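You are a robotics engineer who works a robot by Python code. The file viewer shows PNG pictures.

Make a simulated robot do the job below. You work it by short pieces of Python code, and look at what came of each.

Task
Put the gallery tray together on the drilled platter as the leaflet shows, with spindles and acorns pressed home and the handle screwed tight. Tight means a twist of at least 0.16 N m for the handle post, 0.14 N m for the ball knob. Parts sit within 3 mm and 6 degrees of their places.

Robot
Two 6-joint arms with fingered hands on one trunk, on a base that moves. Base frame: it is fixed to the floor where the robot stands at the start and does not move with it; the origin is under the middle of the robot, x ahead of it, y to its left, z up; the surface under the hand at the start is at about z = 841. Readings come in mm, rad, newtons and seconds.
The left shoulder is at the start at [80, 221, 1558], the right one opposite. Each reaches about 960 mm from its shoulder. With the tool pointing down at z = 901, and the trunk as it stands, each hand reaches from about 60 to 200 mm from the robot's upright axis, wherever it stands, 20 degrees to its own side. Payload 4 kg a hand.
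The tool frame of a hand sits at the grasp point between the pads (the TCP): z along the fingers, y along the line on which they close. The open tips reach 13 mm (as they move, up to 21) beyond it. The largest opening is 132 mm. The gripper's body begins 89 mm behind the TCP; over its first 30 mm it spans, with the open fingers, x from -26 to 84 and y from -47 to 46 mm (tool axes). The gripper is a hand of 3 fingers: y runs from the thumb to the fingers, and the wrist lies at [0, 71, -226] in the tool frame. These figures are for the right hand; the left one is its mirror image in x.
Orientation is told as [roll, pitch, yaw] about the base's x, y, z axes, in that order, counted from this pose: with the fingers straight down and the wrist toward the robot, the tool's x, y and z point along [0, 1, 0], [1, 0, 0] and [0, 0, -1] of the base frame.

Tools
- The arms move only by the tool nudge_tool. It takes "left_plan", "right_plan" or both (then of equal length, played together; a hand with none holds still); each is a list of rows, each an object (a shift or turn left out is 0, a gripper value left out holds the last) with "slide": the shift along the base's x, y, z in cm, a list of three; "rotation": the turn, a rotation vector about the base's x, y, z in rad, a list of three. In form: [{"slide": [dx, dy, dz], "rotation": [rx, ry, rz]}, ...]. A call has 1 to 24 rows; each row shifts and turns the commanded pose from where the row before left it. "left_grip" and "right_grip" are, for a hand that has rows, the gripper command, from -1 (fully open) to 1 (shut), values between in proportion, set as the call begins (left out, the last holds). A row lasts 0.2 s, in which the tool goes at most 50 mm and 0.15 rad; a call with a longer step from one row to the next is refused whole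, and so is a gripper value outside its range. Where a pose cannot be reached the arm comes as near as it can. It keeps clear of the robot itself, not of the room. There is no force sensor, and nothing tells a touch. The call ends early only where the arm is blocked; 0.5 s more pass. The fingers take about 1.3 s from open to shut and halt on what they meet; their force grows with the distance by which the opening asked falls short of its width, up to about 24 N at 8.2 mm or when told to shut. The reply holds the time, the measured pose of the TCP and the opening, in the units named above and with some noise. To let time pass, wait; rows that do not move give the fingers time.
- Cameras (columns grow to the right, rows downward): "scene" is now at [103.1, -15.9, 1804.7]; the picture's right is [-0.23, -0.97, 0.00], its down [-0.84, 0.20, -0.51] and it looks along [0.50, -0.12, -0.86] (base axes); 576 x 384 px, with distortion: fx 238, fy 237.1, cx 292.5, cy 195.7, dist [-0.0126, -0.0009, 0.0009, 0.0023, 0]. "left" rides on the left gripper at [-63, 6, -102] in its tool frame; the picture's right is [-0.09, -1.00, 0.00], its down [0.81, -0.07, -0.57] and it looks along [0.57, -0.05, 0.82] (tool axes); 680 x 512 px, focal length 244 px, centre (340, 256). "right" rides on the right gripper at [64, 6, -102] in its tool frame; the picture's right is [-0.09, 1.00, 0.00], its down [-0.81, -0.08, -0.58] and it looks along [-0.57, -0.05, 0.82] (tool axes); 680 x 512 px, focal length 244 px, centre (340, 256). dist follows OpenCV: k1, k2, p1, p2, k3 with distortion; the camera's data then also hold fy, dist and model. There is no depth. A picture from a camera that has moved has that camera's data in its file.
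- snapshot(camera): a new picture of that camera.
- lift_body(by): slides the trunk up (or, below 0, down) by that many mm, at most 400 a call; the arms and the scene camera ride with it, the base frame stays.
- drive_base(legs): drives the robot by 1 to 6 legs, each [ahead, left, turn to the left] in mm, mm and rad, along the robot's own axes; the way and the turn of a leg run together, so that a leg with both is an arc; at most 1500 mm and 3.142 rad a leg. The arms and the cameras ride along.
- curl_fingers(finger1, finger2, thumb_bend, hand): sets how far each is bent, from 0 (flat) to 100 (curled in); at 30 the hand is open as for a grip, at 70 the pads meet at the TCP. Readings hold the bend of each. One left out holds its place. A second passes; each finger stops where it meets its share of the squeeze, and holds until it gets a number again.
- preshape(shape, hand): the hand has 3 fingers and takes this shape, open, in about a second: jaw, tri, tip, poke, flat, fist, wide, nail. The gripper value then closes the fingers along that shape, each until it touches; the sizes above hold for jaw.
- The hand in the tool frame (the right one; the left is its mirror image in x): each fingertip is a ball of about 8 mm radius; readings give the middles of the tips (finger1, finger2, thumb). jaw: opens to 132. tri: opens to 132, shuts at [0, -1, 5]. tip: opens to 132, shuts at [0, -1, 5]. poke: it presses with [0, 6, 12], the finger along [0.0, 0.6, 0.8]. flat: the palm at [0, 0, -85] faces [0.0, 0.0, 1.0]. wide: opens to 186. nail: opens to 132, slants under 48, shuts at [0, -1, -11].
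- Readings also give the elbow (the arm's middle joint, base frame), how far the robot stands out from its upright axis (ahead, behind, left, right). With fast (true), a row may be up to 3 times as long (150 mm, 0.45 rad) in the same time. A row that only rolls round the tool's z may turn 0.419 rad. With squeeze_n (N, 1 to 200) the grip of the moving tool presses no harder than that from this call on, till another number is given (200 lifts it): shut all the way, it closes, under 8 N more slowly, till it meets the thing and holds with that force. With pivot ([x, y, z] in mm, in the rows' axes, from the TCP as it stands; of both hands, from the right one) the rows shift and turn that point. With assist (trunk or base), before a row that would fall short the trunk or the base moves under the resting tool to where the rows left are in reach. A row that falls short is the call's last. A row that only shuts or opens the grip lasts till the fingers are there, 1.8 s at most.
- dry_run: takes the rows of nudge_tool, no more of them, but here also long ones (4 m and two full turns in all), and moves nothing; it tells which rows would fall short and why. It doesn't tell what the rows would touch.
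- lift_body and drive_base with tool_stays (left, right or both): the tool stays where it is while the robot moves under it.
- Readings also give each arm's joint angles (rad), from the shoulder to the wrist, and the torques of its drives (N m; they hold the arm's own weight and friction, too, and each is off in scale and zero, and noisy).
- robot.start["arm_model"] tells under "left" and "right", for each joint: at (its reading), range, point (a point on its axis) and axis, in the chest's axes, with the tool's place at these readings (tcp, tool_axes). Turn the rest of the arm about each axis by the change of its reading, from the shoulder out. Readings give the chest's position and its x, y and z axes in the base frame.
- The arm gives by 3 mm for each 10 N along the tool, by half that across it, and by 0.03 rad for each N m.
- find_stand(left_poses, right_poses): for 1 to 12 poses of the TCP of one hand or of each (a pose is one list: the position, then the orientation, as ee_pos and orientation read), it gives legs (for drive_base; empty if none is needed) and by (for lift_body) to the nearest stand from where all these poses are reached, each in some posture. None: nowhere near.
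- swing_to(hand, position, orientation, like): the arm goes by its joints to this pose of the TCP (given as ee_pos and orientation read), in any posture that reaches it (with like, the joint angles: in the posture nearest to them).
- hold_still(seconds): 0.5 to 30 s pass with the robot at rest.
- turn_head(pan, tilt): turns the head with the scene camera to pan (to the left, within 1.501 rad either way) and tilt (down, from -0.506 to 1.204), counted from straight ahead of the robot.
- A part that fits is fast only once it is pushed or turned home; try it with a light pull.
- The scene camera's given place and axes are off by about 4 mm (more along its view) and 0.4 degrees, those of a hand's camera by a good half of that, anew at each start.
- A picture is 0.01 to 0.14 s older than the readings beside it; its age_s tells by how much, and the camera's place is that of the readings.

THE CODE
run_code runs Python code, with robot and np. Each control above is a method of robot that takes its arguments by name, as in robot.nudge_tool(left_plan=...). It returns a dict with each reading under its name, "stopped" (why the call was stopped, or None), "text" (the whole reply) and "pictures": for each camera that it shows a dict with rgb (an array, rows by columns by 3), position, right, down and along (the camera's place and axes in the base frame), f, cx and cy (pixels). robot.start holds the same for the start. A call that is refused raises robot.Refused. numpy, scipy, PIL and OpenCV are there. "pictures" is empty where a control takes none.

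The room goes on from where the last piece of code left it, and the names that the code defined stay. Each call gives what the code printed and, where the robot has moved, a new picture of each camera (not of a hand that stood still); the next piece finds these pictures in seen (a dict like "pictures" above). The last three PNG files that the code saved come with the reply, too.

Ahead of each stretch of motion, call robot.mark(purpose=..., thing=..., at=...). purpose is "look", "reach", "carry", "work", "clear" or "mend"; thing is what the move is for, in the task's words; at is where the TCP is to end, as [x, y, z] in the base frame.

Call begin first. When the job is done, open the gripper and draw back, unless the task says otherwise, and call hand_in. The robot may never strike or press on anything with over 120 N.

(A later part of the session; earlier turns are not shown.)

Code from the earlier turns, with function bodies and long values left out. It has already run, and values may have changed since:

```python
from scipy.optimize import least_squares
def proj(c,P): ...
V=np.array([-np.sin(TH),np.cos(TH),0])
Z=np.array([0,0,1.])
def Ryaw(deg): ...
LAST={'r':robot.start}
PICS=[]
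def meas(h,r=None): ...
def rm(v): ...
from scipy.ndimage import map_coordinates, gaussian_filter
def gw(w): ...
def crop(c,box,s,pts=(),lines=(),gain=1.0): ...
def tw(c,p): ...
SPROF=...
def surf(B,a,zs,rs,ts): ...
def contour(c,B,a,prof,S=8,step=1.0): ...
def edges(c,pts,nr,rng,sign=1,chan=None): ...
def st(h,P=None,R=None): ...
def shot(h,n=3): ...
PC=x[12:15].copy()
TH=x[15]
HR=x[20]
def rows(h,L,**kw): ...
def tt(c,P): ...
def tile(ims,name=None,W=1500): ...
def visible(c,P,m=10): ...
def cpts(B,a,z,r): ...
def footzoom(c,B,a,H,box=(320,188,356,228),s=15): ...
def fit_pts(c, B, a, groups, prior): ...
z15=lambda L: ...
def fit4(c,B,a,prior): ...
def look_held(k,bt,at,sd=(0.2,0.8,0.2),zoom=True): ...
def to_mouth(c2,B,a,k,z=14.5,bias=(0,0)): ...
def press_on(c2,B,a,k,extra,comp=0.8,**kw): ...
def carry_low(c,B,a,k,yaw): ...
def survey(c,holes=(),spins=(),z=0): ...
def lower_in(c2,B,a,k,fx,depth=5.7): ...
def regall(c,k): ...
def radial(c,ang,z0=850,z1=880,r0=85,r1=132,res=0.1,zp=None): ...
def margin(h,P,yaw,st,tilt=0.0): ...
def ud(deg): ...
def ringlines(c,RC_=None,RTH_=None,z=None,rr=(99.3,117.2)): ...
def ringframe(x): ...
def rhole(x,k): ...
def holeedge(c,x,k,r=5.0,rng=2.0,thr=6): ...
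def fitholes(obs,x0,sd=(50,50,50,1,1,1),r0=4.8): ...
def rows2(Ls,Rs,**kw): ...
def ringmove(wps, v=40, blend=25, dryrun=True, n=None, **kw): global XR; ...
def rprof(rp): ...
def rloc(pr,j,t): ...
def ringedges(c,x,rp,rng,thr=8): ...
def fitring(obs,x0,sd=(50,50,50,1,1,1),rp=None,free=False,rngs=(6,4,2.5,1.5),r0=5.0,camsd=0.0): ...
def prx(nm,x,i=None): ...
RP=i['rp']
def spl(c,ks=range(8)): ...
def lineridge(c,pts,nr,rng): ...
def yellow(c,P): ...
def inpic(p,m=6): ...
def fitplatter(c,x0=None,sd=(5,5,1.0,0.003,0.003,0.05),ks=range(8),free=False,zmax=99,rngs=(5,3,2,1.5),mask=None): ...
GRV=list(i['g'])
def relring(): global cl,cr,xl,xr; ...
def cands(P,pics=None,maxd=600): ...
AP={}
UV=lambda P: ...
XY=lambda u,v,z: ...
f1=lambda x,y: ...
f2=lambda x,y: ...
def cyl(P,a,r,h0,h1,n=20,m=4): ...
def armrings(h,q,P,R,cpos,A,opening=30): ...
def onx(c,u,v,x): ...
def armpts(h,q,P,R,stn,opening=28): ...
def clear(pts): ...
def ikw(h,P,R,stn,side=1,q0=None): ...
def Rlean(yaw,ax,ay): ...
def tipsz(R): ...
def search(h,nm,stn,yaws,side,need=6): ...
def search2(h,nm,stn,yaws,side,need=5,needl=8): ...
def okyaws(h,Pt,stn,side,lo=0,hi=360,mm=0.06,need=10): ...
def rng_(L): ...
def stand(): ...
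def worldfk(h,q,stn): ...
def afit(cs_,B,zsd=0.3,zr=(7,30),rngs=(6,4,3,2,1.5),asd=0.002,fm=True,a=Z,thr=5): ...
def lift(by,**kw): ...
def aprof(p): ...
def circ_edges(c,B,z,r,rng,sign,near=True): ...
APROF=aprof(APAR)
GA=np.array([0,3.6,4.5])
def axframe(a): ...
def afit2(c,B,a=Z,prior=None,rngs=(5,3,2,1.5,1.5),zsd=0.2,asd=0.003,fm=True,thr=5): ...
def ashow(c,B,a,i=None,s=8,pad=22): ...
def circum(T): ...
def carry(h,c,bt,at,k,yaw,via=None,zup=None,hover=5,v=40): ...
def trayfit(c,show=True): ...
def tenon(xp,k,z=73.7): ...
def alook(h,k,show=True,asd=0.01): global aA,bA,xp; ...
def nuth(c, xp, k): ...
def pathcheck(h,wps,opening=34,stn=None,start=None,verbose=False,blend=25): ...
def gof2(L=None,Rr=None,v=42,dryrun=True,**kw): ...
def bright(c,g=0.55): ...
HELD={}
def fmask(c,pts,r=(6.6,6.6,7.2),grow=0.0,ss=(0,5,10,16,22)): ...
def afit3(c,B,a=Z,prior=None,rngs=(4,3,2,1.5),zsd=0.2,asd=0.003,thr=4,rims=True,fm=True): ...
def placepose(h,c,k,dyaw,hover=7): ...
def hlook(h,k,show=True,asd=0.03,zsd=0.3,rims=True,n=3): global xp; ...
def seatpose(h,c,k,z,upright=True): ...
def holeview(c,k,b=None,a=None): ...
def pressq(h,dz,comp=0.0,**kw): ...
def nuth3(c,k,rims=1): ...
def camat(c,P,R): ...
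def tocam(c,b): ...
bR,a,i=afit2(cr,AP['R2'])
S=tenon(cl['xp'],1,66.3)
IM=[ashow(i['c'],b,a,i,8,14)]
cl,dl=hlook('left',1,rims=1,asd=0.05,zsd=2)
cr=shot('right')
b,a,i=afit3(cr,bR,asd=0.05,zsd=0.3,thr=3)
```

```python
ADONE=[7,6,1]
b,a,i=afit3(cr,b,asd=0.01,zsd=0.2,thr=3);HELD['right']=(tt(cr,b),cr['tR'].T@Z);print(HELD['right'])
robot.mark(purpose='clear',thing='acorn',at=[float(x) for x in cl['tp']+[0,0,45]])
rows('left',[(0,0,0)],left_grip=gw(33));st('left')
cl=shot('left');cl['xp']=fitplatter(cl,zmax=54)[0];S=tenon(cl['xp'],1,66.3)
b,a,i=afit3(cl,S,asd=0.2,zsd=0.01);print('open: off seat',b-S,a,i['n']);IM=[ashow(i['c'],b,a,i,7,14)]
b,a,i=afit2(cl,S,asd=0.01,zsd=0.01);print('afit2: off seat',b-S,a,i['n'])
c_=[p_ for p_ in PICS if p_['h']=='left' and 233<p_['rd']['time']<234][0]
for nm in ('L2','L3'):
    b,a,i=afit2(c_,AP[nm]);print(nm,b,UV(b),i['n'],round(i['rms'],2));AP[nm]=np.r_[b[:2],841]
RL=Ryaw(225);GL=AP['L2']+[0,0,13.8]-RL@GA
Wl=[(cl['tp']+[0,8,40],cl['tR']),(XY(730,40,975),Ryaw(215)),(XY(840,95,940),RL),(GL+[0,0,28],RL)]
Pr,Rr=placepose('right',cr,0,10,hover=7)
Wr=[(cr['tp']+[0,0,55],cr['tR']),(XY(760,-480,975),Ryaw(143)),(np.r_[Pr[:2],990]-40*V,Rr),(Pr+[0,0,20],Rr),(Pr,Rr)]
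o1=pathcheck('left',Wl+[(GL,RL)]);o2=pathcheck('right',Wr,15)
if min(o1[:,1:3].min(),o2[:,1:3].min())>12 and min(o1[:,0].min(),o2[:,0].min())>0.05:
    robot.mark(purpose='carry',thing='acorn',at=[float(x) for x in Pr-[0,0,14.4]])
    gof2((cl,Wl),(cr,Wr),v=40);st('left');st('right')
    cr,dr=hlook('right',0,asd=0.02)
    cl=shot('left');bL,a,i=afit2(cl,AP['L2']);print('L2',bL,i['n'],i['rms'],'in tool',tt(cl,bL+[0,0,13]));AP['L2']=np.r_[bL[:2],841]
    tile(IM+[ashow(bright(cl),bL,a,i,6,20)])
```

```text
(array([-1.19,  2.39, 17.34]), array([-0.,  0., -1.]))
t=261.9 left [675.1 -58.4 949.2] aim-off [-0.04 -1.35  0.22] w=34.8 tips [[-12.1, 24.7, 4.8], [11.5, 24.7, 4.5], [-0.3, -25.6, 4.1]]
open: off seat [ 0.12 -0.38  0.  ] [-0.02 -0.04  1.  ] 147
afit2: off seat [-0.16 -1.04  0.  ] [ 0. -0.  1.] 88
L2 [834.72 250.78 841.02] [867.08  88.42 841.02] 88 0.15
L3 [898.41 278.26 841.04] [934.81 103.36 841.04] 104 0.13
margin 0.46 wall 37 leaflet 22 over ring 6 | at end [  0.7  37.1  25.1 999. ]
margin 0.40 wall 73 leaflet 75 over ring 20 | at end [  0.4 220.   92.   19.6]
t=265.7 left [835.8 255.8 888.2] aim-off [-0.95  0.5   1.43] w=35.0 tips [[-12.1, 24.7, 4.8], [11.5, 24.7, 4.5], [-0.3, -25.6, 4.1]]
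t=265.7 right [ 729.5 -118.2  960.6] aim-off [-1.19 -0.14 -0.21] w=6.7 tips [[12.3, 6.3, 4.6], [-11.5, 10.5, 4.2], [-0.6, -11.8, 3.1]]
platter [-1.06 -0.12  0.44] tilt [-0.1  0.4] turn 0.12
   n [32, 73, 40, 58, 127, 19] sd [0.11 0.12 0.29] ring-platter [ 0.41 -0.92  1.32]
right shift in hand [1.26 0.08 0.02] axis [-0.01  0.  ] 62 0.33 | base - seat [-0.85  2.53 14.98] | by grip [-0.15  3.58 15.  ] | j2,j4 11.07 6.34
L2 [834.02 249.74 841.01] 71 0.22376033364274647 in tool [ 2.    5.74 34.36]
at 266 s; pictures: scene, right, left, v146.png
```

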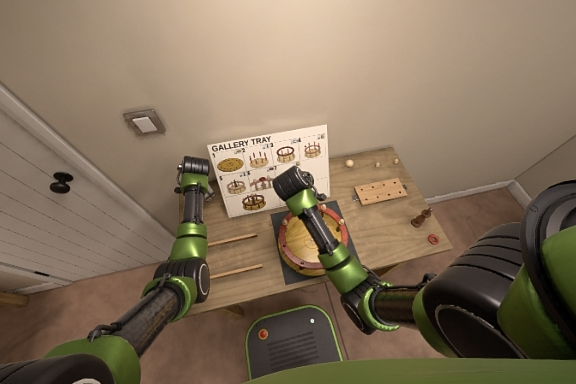

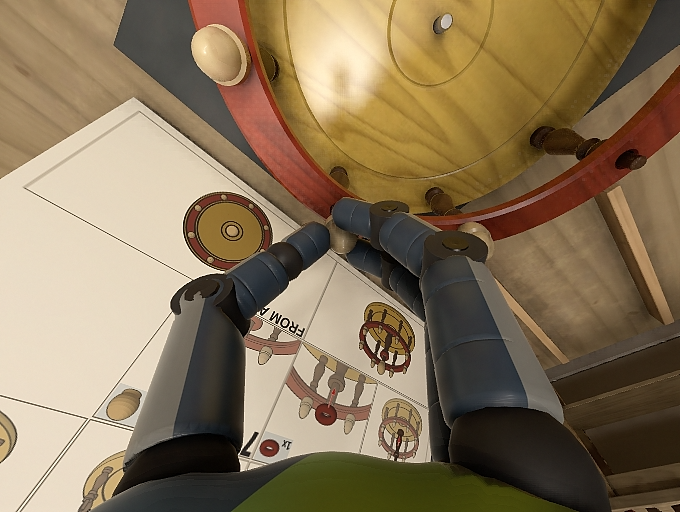

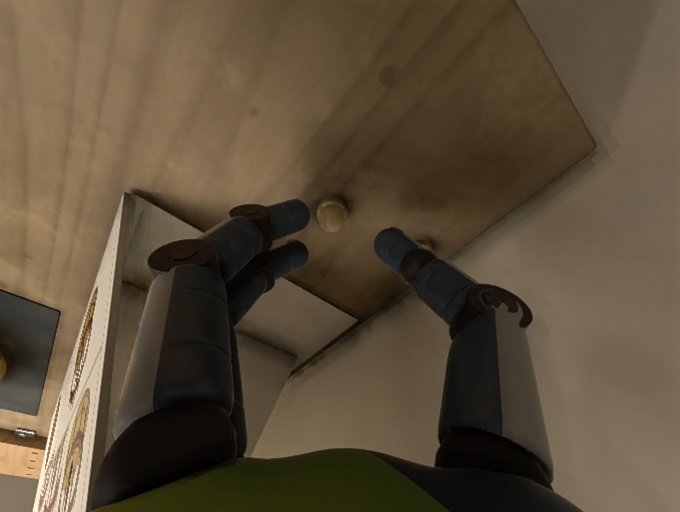

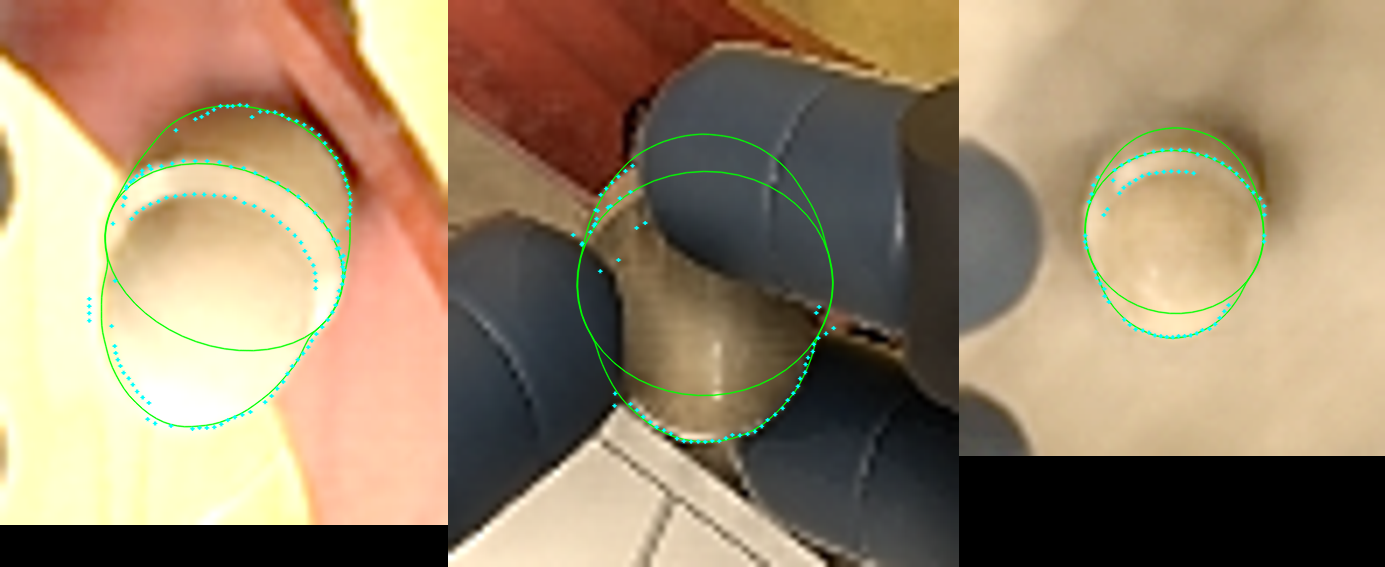

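```python
ROFF=np.array([-0.1,0.3,66.3])
def smpc(c,P):
    im=c['rgb'].astype(float);return np.array([map_coordinates(im[...,i],[P[:,1],P[:,0]],order=1,mode='nearest') for i in range(3)]).T
def fittray(c,x0=None,sd=(4,4,0.6,0.002,0.002,0.03),rngs=(4,2.5,1.5),acorns=None):
    x0=np.r_[PC+[0,0,0.3],0,0,TH] if x0 is None else np.array(x0);x=x0.copy();g=np.array(GRV,float);acorns=ADONE if acorns is None else acorns
    for rng in rngs:
        C0,R0=ringframe(x);D=[]
        for gi in range(2):
            t=np.linspace(0,2*np.pi,(60,160)[gi],endpoint=False);u=g[gi]*np.c_[np.cos(t),np.sin(t),0*t];W=C0+u@R0.T;pts=proj(c,W)
            tg=np.roll(pts,-1,0)-np.roll(pts,1,0);nr=np.c_[tg[:,1],-tg[:,0]];nr/=np.linalg.norm(nr,axis=1)[:,None]
            s,st_=lineridge(c,pts,nr,rng);E=pts+s[:,None]*nr;ok=(st_>7)&inpic(pts)&yellow(c,E+3*nr)&yellow(c,E-3*nr)&((W-c['position'])@c['along']>20)
            D.append((0.5,0,u[ok],E[ok],nr[ok]))
        for k in range(8):
            B=C0+R0@(HR*ud(45*k))
            if visible(c,B,-5) and (B+75*Z-c['position'])@c['along']>25:
                pts,nr,zs,rs,ts=contour(c,B,R0[:,2],SPROF);s,st_=edges(c,pts,nr,min(rng,3),1,(-0.3,1,0));E=pts+s[:,None]*nr;qi=smpc(c,E-2*nr);qo=smpc(c,E+2*nr)
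                ok=(st_>5)&inpic(pts)&(zs<54)&(qi[:,0]>1.25*qi[:,1])&(qi[:,0]<2.4*qi[:,1])&(qi[:,2]<0.8*qi[:,1])&(qo[:,1]>qi[:,1]+15)&(qo[:,0]<1.6*qo[:,1])&(qi[:,0]<150)
                if ok.sum()>15: D.append((0.35,1,(surf(B,R0[:,2],zs,rs,ts)[ok]-C0)@R0,E[ok],nr[ok]))
            B=B+66.3*R0[:,2]
            if k in acorns and visible(c,B+12*Z,8) and (B+25*Z-c['position'])@c['along']>25:
                pts,nr,zs,rs,ts=contour(c,B,R0[:,2],APROF);s,st_=edges(c,pts,nr,min(rng,3),-1,(0,1,0));E=pts+s[:,None]*nr;qi=smpc(c,E-2*nr);qo=smpc(c,E+2.5*nr)
                ok=(st_>8)&inpic(pts)&(zs>3)&(qi[:,1]>0.68*qi[:,0])&(qi[:,2]>0.4*qi[:,0])&(qi[:,2]<0.8*qi[:,0])&(qo[:,2]<0.9*qo[:,0])
                if ok.sum()>15: D.append((0.35,2,(surf(B,R0[:,2],zs,rs,ts)[ok]-C0)@R0,E[ok],nr[ok]))
        j,t,E,n=ringedges(c,np.r_[x[:3]+ROFF,x[3:]],RP,rng);D.append((0.4,3,rloc(rprof(RP),j,t)+R0.T@ROFF,E,n))
        def f(y):
            C0,R0=ringframe(y[:6]);e=[];w=[]
            for wt,gi,u,E,nr in D:
                if len(E): e.append(((proj(c,C0+u@R0.T+(np.r_[y[9:11],0] if gi==3 else 0))-E)*nr).sum(1)+(y[5+gi] if gi else 0));w.append(np.full(len(E),wt))
            e=np.concatenate(e)/(0.6 if rng<3 else 1.5);e=np.concatenate(w)*np.sign(e)*np.sqrt(np.log1p(2*e*e)/2)
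            return np.r_[e,(y[:6]-x0)/np.array(sd),y[6:9]/0.15,y[9:11]/0.15]
        so=least_squares(f,np.r_[x,0,0,0,0,0],x_scale='jac');x=so.x[:6]
    return x,dict(E=np.vstack([d[3] for d in D]),n=[(d[1],len(d[3])) for d in D],sd=np.sqrt(np.diag(np.linalg.pinv(so.jac.T@so.jac)))[:6])
def xfromtips(c,yc):
    T=np.array(c['rd'][c['h']+'_fingertips']);x1,x2=np.sign(T[:2,0])*12;return ((T[0,1]-yc)**2-(T[1,1]-yc)**2)/(2*(x1-x2))
def hlook2(h,k,asd=0.03,rims=1,usetips=True,zsd=0.5):
    c=shot(h);bt,at=HELD[h];b,a,i=afit3(c,tw(c,bt),c['tR']@at,asd=asd,zsd=0.3,rngs=(3,2,1.5),rims=rims)
    xp,it=fittray(c);prx('tray',xp-np.r_[PC,0,0,TH]);S=tenon(xp,k,66.3);tq=LAST['r'][h+'_joint torques'];m=tt(c,b+13*a);xt=xfromtips(c,m[1])
    c.update(xp=xp,b=b,a=a,E=it['E']);d=b-c['position'];d/=np.linalg.norm(d);c['ray']=d
    dt=c['tR'].T@d;s=(xt-m[0])/dt[0]
    print(h,'shift in hand',tt(c,b)-bt,'axis',a[:2],i['n'],round(i['rms'],2),'mid',m,'x by tips',round(xt,2),'(deeper %.1f)'%(s*dt[2]),'\n   base - seat',b-S,'by grip',tw(c,bt)-S,'toward camera',tocam(c,b)[:2],'| j2,j4',tq[1],tq[3])
    IM.append(ashow(i['c'],b,a,i,7,18));c['deeper']=s
    return c,b-S
IM=[];cr,dr=hlook2('right',0)
tile(IM+[crop(cr,(150,0,680,300),1.8,pts=cr['E'])])
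for t_,k,h in ((251.9,6,'right'),(261.9,1,'left'),(230.5,7,'right')):
    c=[p_ for p_ in PICS if p_['h']==h and abs(p_['rd']['time']-t_)<0.06][0];x_,_=fittray(c,acorns=[q for q in (7,6) if q!=k and t_>240]);S=tenon(x_,k,66.3)
    b,a,i=afit2(c,S,asd=0.01,zsd=0.01);b3,a3,i=afit3(c,S,asd=0.1,zsd=0.01);print(k,'seated reads',b-S,b3-S,a3[:2],tocam(c,S)[:2])
```

```text
tray [-1.1  -0.25  0.69] tilt [ 0.4 -1. ] turn 0.07
right shift in hand [ 1.21 -0.06  0.04] axis [-0.01  0.  ] 60 0.33 mid [0.04 2.5  4.38] x by tips -1.03 (deeper 2.1) 
   base - seat [-0.6   2.76 14.54] by grip [-0.04  3.83 14.58] toward camera [-0.57 -0.82] | j2,j4 11.07 6.34
6 seated reads [ 0.26 -0.16  0.  ] [-0.14 -0.55  0.  ] [0.03 0.03] [-0.67 -0.75]
1 seated reads [-0.25 -1.08  0.  ] [ 0.06 -0.36  0.  ] [-0.03 -0.04] [-0.31  0.95]
7 seated reads [-0.62 -0.01  0.  ] [-0.77 -0.24  0.  ] [0.01 0.02] [-0.56 -0.83]
at 266 s; pictures: v147.png
```

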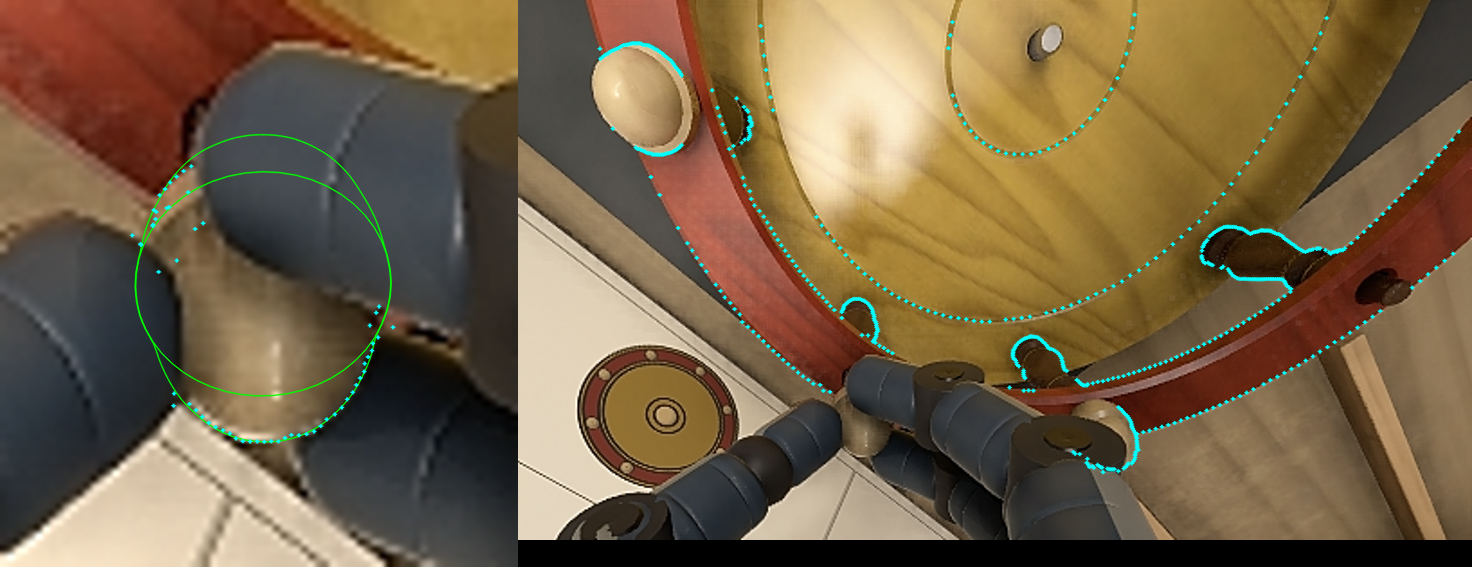

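```python
b=cr['b']+1.7*cr['ray'];HELD['right']=(tt(cr,b),HELD['right'][1]);print(HELD['right'])
Pr,Rr=seatpose('right',cr,0,9.6,False);Pr=Pr+0.3*tocam(cr,b)
GL=AP['L2']+[0,0,13.8]-RL@GA
print(Pr-cr['tp'],GL-cl['tp'])
gof2((cl,[(GL+[0,0,16],RL),(GL,RL)]),(cr,[(Pr+[0,0,1],Rr),(Pr,Rr)]),v=16,dryrun=False);st('left');st('right')
IM=[];cr,dr=hlook2('right',0)
cl=shot('left',5);bL,a,i=afit2(bright(cl),AP['L2']);print('L2',bL,i['n'],i['rms'],'in tool',tt(cl,bL+[0,0,13]))
tile(IM+[ashow(bright(cl),bL,a,i,6,20)])
```

```text
(array([-0.77,  2.26, 18.88]), array([-0.,  0., -1.]))
[-0.04 -3.65 -3.44] [  0.01  -3.11 -29.05]
t=267.0 left [837.2 254.7 859. ] aim-off [0.43 2.51 1.29] w=35.0 tips [[-12.1, 24.7, 4.8], [11.5, 24.7, 4.5], [-0.3, -25.6, 4.1]]
t=267.0 right [ 730.5 -123.6  957.1] aim-off [-0.15 -1.88 -0.27] w=6.7 tips [[12.3, 6.3, 4.6], [-11.5, 10.5, 4.2], [-0.6, -11.8, 3.1]]
tray [-0.81 -1.06  0.75] tilt [ 0.3 -1.1] turn 0.04
right shift in hand [-0.23 -0.03 -0.04] axis [-0.01  0.01] 66 0.31 mid [-1.09  2.35  5.85] x by tips -1.06 (deeper -0.1) 
   base - seat [ 1.14 -0.89  9.82] by grip [ 0.99 -1.07  9.78] toward camera [-0.58 -0.82] | j2,j4 10.41 5.06
L2 [833.84 250.75 841.03] 94 0.22486514053701087 in tool [-0.62  4.53  4.92]
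at 267 s; pictures: scene, right, left, v148.png
```

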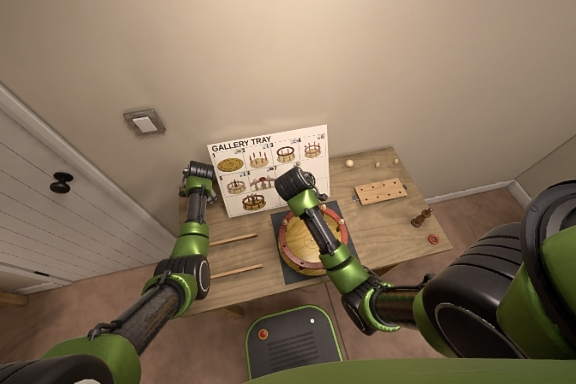

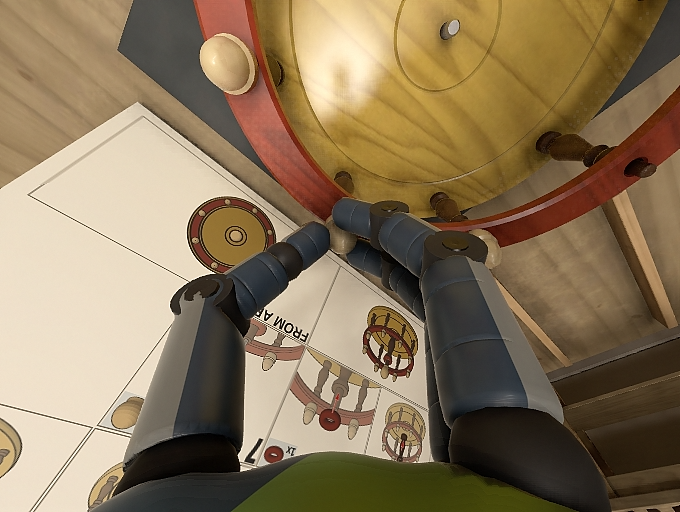

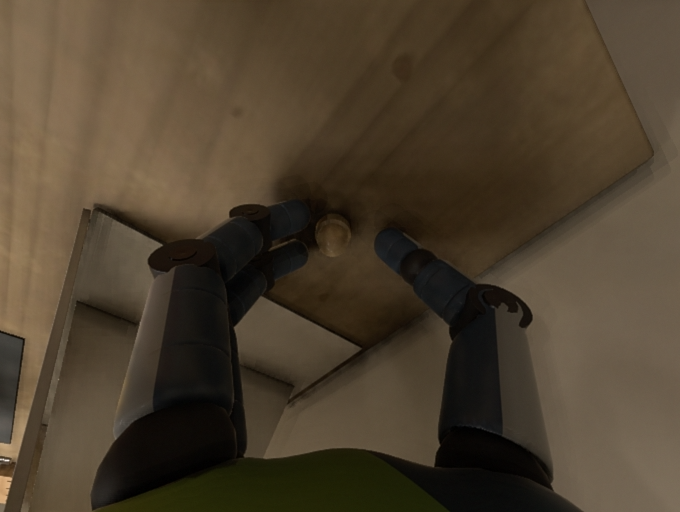

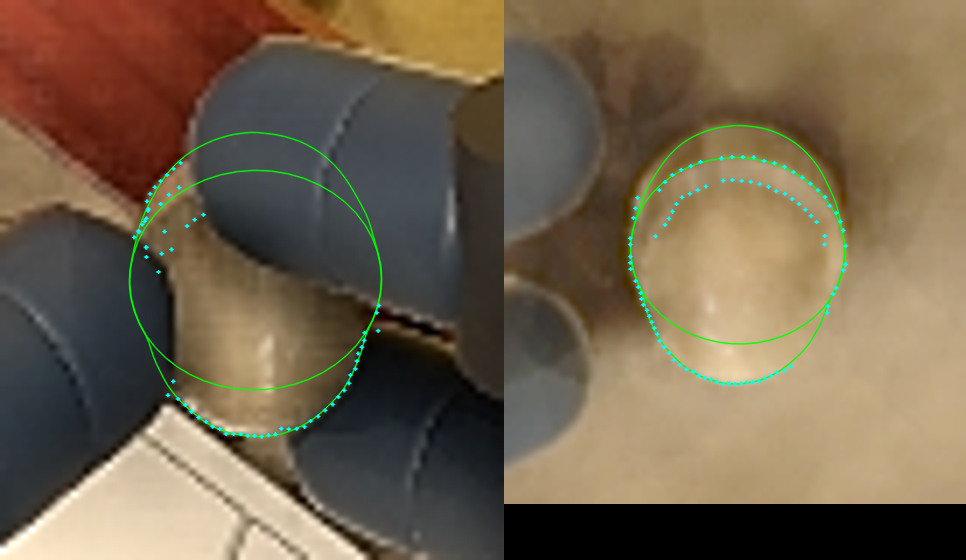

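```python
robot.mark(purpose='work',thing='acorn',at=[float(x) for x in cr['tp']-dr])
rows2([(0,0,0)],[(-0.6,0.3,-1.0)],left_grip=1,squeeze_n=9);st('left');st('right')
IM=[];cr,dr=hlook2('right',0);tile(IM)
```

```text
t=268.7 left [837.6 253.3 859.7] aim-off [0.83 1.11 1.99] w=9.7 tips [[-12.2, 10.0, 5.5], [11.6, 9.2, 3.9], [-0.2, -12.9, 2.3]]
t=268.7 right [ 730.8 -122.8  956.2] aim-off [ 0.75 -1.38 -0.17] w=7.4 tips [[12.3, 6.3, 4.6], [-11.5, 10.5, 4.2], [-0.6, -11.8, 3.1]]
tray [-0.34 -0.71  0.84] tilt [ 0.6 -1.2] turn -0.01
right shift in hand [-0.3  -0.23 -0.07] axis [-0.01  0.03] 66 0.29 mid [-1.39  2.37  5.82] x by tips -1.05 (deeper -0.6) 
   base - seat [ 1.32 -1.4   9.34] by grip [ 0.97 -1.55  9.27] toward camera [-0.58 -0.82] | j2,j4 10.64 4.73
at 269 s; pictures: scene, left, v149.png
```

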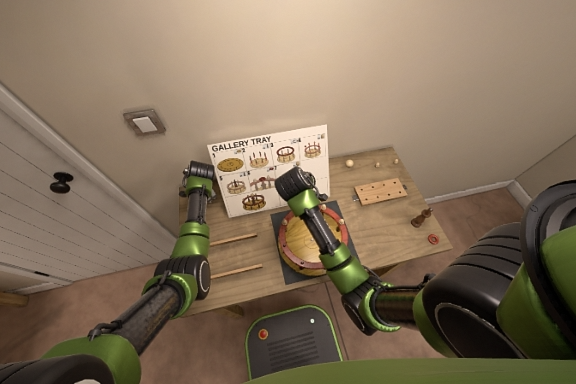

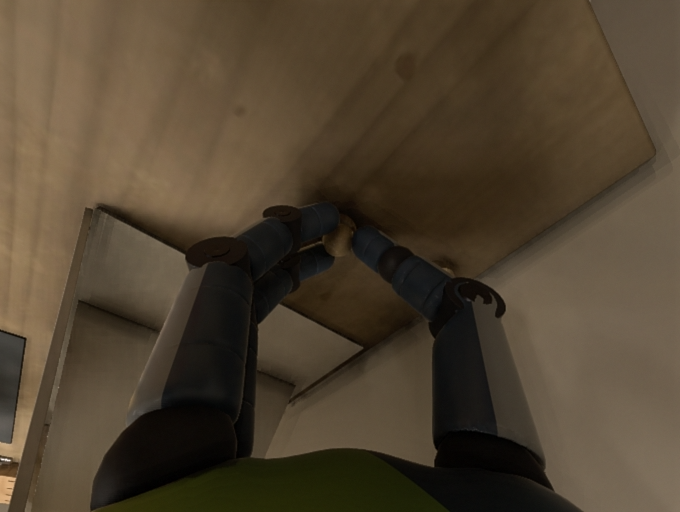

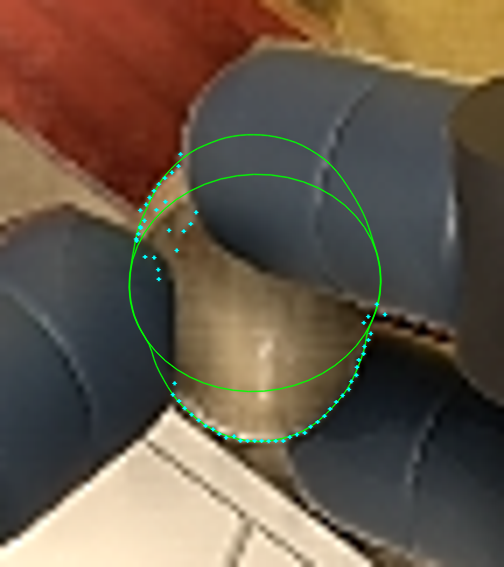

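```python
rows('right',[(-1.2,1.0,0)]);st('right')
IM=[];cr,dr=hlook2('right',0);tile(IM)
```

```text
t=269.2 right [ 730.3 -122.5  956.4] aim-off [ 1.45 -2.08  0.03] w=7.4 tips [[12.3, 6.3, 4.6], [-12.5, 11.4, 4.7], [-0.6, -11.8, 3.1]]
tray [-0.64  0.25  0.52] tilt [ 0.1 -0.6] turn -0.01
right shift in hand [-0.31 -0.38 -0.03] axis [-0.02  0.04] 66 0.31 mid [-1.4   2.3   5.87] x by tips -1.39 (deeper -0.0) 
   base - seat [ 1.1  -1.29  9.28] by grip [ 0.62 -1.37  9.25] toward camera [-0.58 -0.81] | j2,j4 9.3 4.63
at 269 s; pictures: scene, v150.png
```

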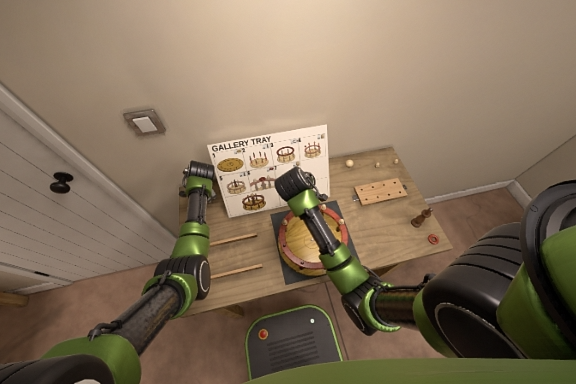

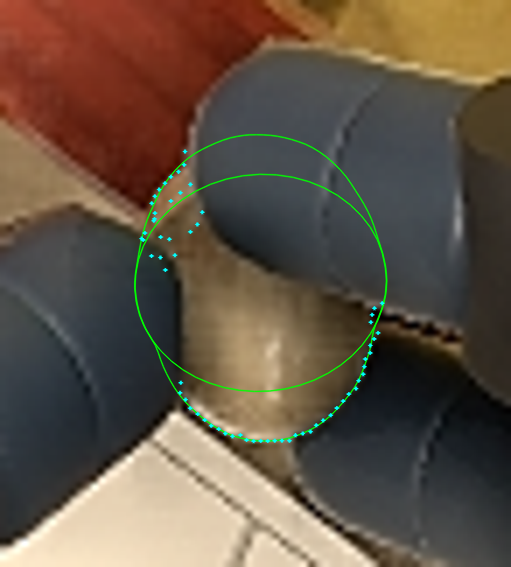

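```python
rows('right',[(-0.2,0.3,-2.0)]);st('right')
IM=[];cr,dr=hlook2('right',0);tile(IM)
```

```text
t=270.0 right [ 729.6 -122.8  955.3] aim-off [ 0.95 -2.68  0.93] w=7.2 tips [[12.1, 5.9, 4.4], [-12.5, 11.4, 4.7], [-0.6, -11.8, 3.1]]
tray [-0.29 -1.13  0.37] tilt [-0.1 -0.9] turn -0.01
right shift in hand [-0.72 -0.47 -0.07] axis [-0.02  0.02] 61 0.31 mid [-1.65  2.15  5.82] x by tips -1.49 (deeper -0.3) 
   base - seat [ 0.7  -0.39  8.82] by grip [-0.07 -0.78  8.75] toward camera [-0.58 -0.81] | j2,j4 9.19 3.67
at 270 s; pictures: scene, v151.png
```

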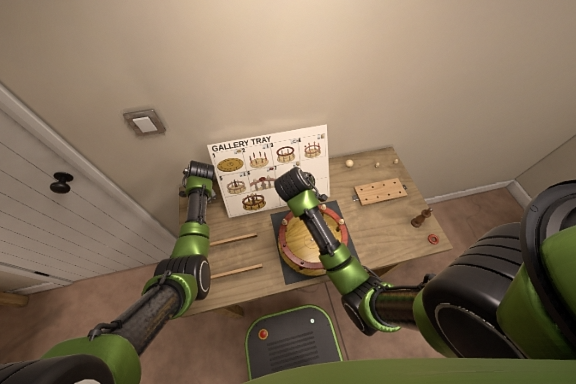

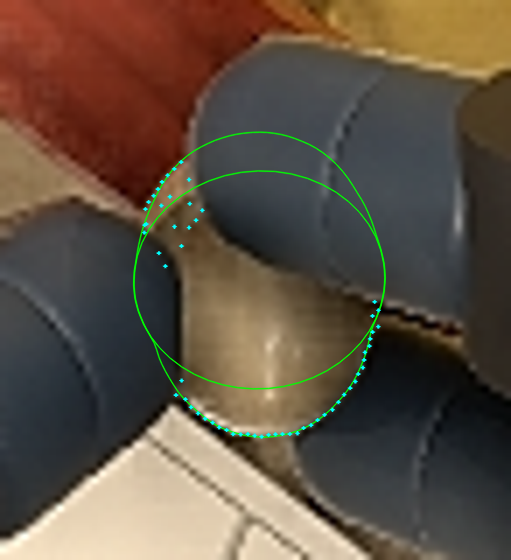

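```python
rows('right',[(-0.2,-0.2,-1.3),(0,0,-1.2)]);st('right')
IM=[];cr,dr=hlook2('right',0);tile(IM)
```

```text
t=270.7 right [ 729.3 -122.7  954.9] aim-off [ 0.85 -2.38  3.03] w=7.0 tips [[12.1, 5.9, 4.4], [-12.5, 11.4, 4.7], [-0.6, -11.8, 3.1]]
tray [-0.21 -1.26  0.41] tilt [-0.1 -0.9] turn 0.02
right shift in hand [-0.84 -0.63 -0.03] axis [-0.02  0.04] 64 0.31 mid [-1.97  2.07  5.87] x by tips -1.51 (deeper -0.9) 
   base - seat [ 0.61 -0.17  8.36] by grip [-0.36 -0.57  8.32] toward camera [-0.59 -0.81] | j2,j4 5.46 2.66
at 271 s; pictures: scene, v152.png
```

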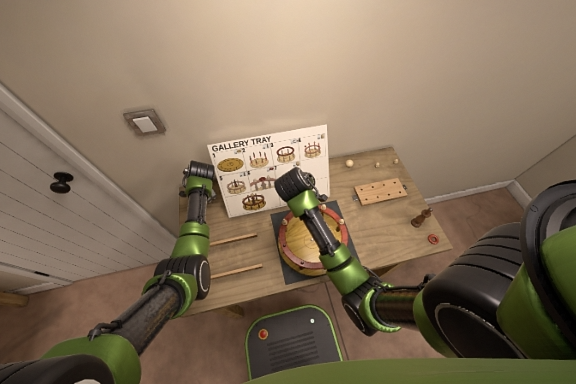

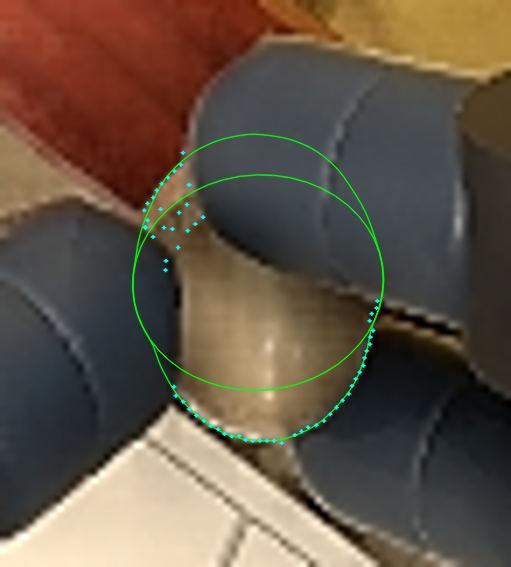

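```python
robot.mark(purpose='mend',thing='acorn',at=[float(x) for x in cr['tp']-dr])
b=cr['b']+cr['ray']*(dr[2]-7.3)/-cr['ray'][2];HELD['right']=(tt(cr,b),cr['tR'].T@Z);print(b-tenon(cr['xp'],0,66.3),HELD['right'])
rows('right',[(0,0,2.6),(-0.4,0,2.4)]);st('right')
IM=[];cr,dr=hlook2('right',0);tile(IM)
```

```text
[0.94 0.29 7.3 ] (array([-2.16,  1.58, 19.92]), array([-0., -0., -1.]))
t=271.5 right [ 729.1 -122.8  956.1] aim-off [ 1.05 -2.48 -0.77] w=7.1 tips [[12.1, 5.9, 4.4], [-12.5, 11.4, 4.7], [-0.6, -11.8, 3.1]]
tray [-0.09 -1.09  0.5 ] tilt [ 0.  -0.8] turn -0.01
right shift in hand [ 0.37  0.09 -0.09] axis [-0.02  0.04] 63 0.32 mid [-2.12  2.2   6.84] x by tips -1.48 (deeper -1.2) 
   base - seat [ 0.16 -0.24  8.27] by grip [0.43 0.03 8.18] toward camera [-0.58 -0.81] | j2,j4 9.37 5.2
at 271 s; pictures: scene, v153.png
```

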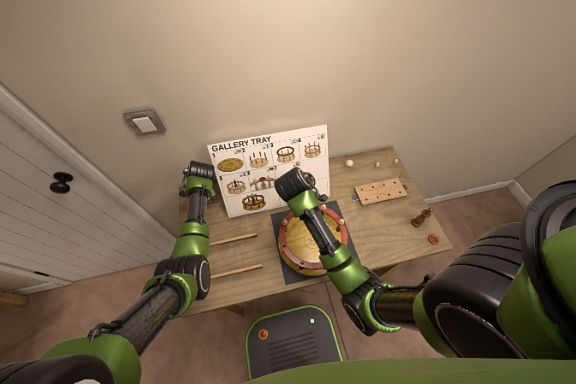

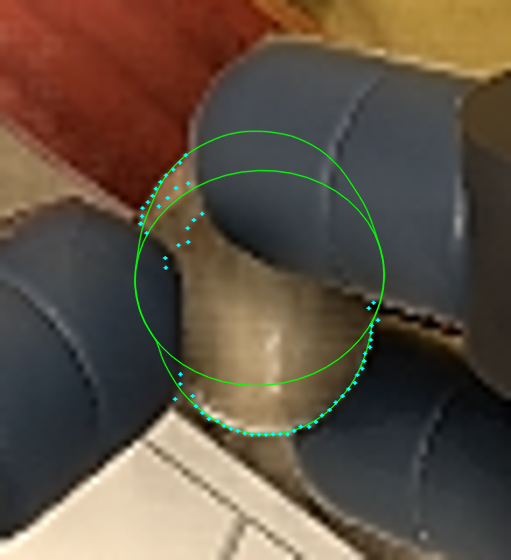

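```python
rows('right',[(-0.8,0,1.6)]);st('right')
IM=[];cr,dr=hlook2('right',0);tile(IM+[holeview(cr,0)])
```

```text
t=272.2 right [ 728.3 -122.5  956.9] aim-off [ 1.05 -2.18 -1.57] w=4.4 tips [[11.4, 7.1, 6.0], [-12.5, 10.0, 5.2], [0.0, -11.8, 3.3]]
tray [-0.62 -0.29  0.18] tilt [-0.2 -0.8] turn 0.08
right shift in hand [ 0.71  0.55 -0.01] axis [-0.02  0.02] 65 0.3 mid [-1.55  2.43  6.91] x by tips -0.74 (deeper -1.5) 
   base - seat [-1.17 -0.34  9.47] by grip [-0.35 -0.01  9.46] toward camera [-0.58 -0.82] | j2,j4 12.78 5.67
at 272 s; pictures: scene, v154.png
```

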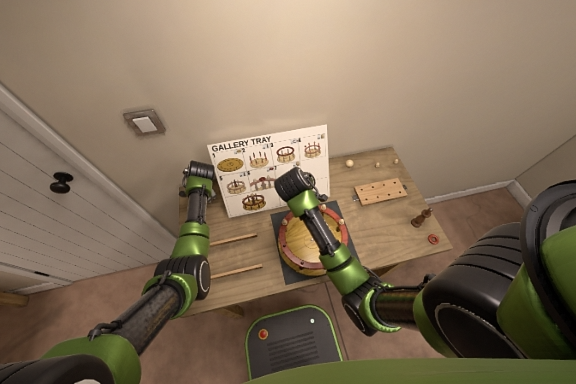

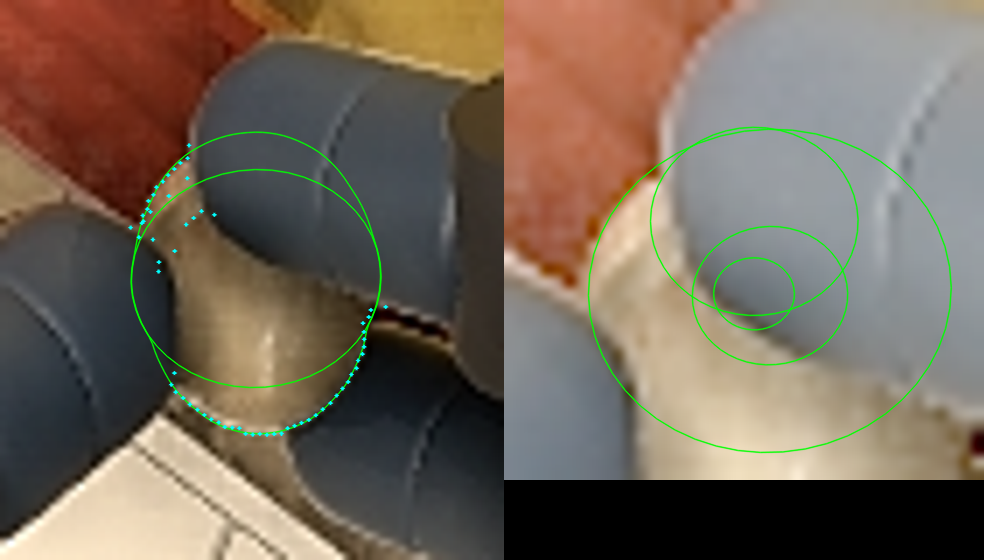

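```python
robot.mark(purpose='work',thing='acorn',at=[float(x) for x in cr['tp']-dr])
rows('right',[(0,0,-2.5),(0,0,-2.5)]);st('right')
IM=[];cr,dr=hlook2('right',0);tile(IM+[holeview(cr,0)])
```

```text
t=273.2 right [ 727.3 -122.7  952.6] aim-off [ 0.05 -2.38 -0.87] w=4.3 tips [[11.4, 7.1, 6.0], [-12.5, 10.0, 5.2], [0.0, -11.8, 3.3]]
tray [ 0.37 -1.24  0.33] tilt [-0.1 -0.6] turn 0.08
right shift in hand [ 0.93  0.5  -0.05] axis [-0.01  0.03] 68 0.3 mid [-1.46  2.36  6.87] x by tips -0.75 (deeper -1.4) 
   base - seat [-2.14 -0.02  5.02] by grip [-1.24  0.53  4.97] toward camera [-0.58 -0.82] | j2,j4 11.25 5.61
at 273 s; pictures: scene, right, v155.png
```

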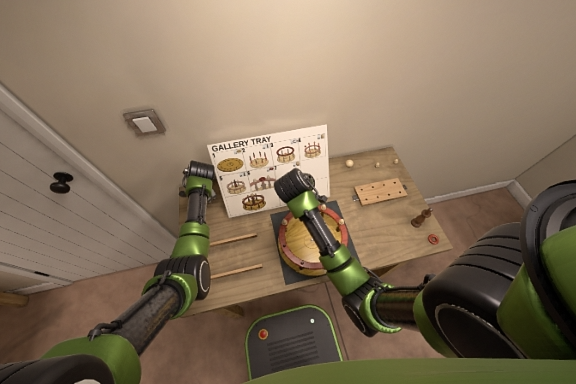

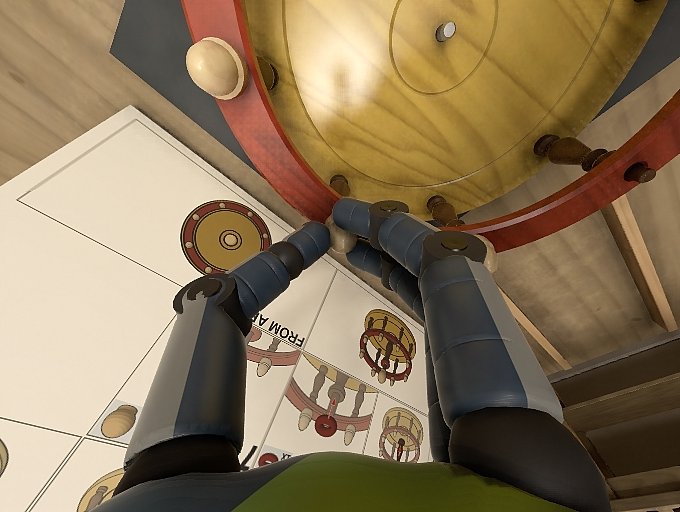

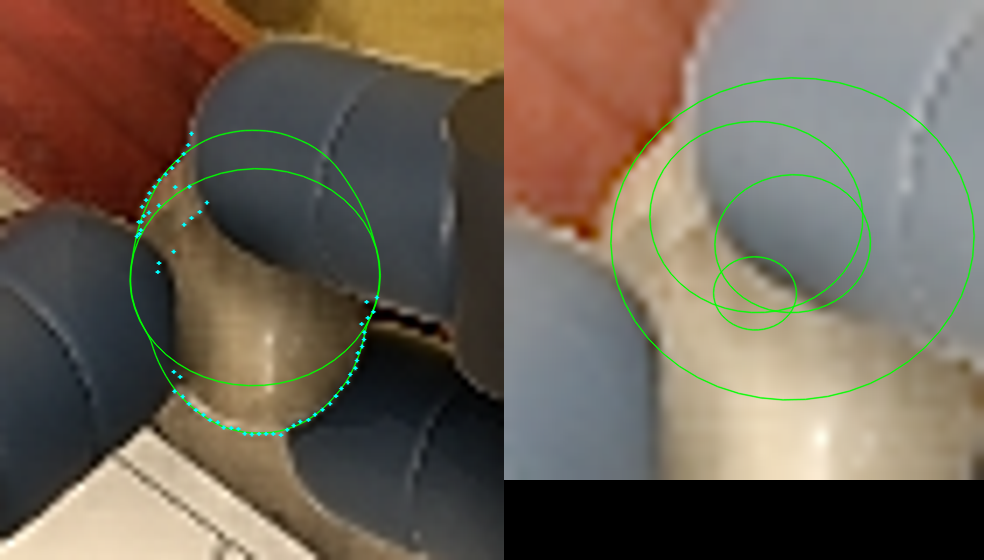

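```python
rows('right',[(0.4,0,-3),(0.0,0,-3),(0,0,-2.5)],squeeze_n=11);st('right')
IM=[];cr,dr=hlook2('right',0);print(nuth3(cr,0));tile(IM+[holeview(cr,0)])
```

```text
t=274.3 right [ 728.3 -122.9  949.2] aim-off [ 0.65 -2.58  4.23] w=6.0 tips [[11.0, 6.5, 4.9], [-12.1, 11.3, 4.0], [0.0, -11.5, 2.9]]
tray [-0.04 -1.11  1.12] tilt [ 0.4 -1.4] turn 0.03
right shift in hand [ 0.28  0.52 -0.09] axis [-0.01  0.03] 65 0.31 mid [-2.19  2.32  6.83] x by tips -1.32 (deeper -1.6) 
   base - seat [-0.83  0.33  0.31] by grip [-0.25  0.31  0.22] toward camera [-0.58 -0.82] | j2,j4 7.86 3.78
1.0
at 274 s; pictures: scene, right, v156.png
```

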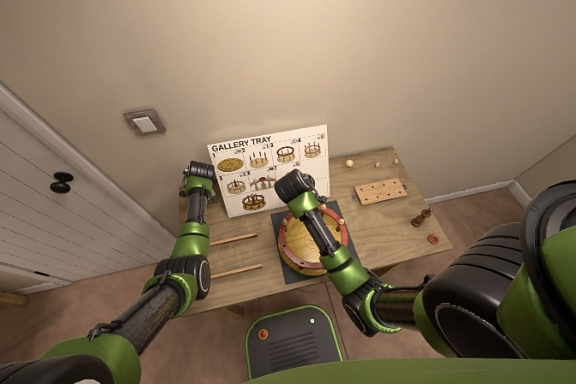

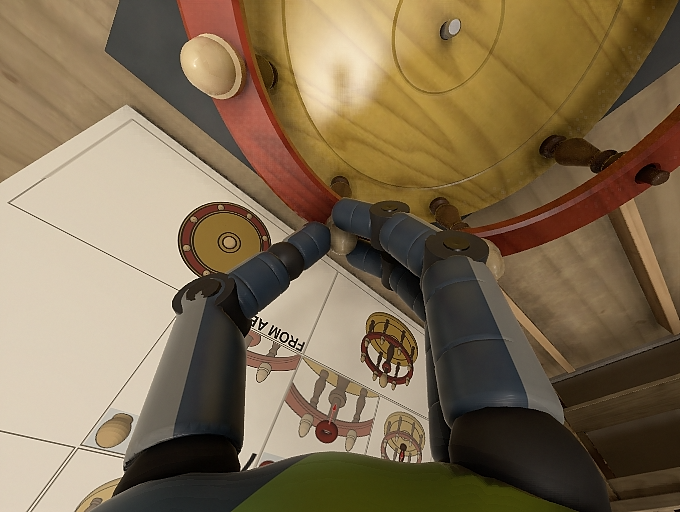

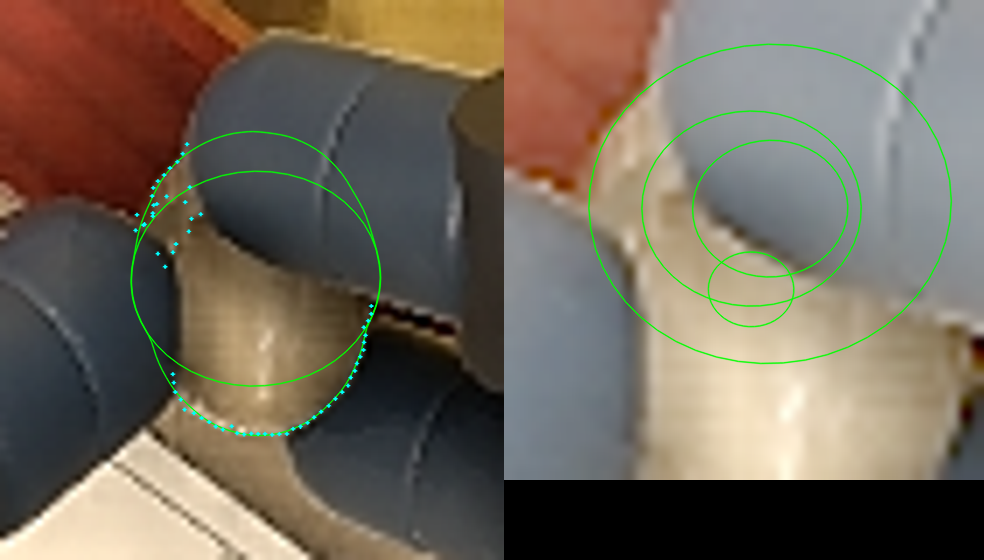

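```python
pressq('right',5.5,1.0)
IM=[];cr,dr=hlook2('right',0);print(nuth3(cr,0))
pressq('right',-13.5,-1.0)
cr,dr=hlook2('right',0);print(nuth3(cr,0))
cl=shot('left',6);b,a,i=afit3(cl,bL,asd=0.05,zsd=0.3,rims=0);m=tt(cl,b+13*a);print('left moved',b-bL,a,'mid',m,xfromtips(cl,m[1]))
tile(IM+[ashow(i['c'],b,a,i,7,18)])
```

```text
t=275.3 right [ 727.8 -120.8  947.5] aim-off [ 1.07 -0.11  8.03] w=6.2 tips [[11.6, 5.6, 4.6], [-11.9, 10.7, 4.9], [0.0, -11.5, 2.9]]
tray [-0.98 -0.12  0.48] tilt [ 0. -1.] turn -0.02
right shift in hand [-0.33  0.02 -0.11] axis [-0.02  0.04] 59 0.31 mid [-2.82  2.05  6.82] x by tips -1.3 (deeper -2.9) 
   base - seat [-0.27  0.68 -0.68] by grip [-0.42  0.38 -0.79] toward camera [-0.59 -0.81] | j2,j4 2.6 0.24
0.82
t=277.0 right [ 728.5 -122.6  951.4] aim-off [ 0.85 -2.28 -1.57] w=5.1 tips [[11.8, 5.7, 4.4], [-11.9, 10.7, 4.9], [0.0, -11.5, 2.9]]
tray [-0.72 -0.47  1.36] tilt [ 0.2 -0.5] turn -0.05
right shift in hand [1.37 0.8  0.  ] axis [-0.01  0.01] 57 0.3 mid [-0.88  2.53  6.92] x by tips -1.18 (deeper 0.6) 
   base - seat [-0.87 -0.9   2.61] by grip [ 0.5  -0.13  2.61] toward camera [-0.57 -0.82] | j2,j4 13.25 7.22
0.89
left moved [1.94 1.33 0.12] [-0.04 -0.11  0.99] mid [-0.45  2.34  5.31] 0.08393439005303656
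at 277 s; pictures: scene, v157.png
```

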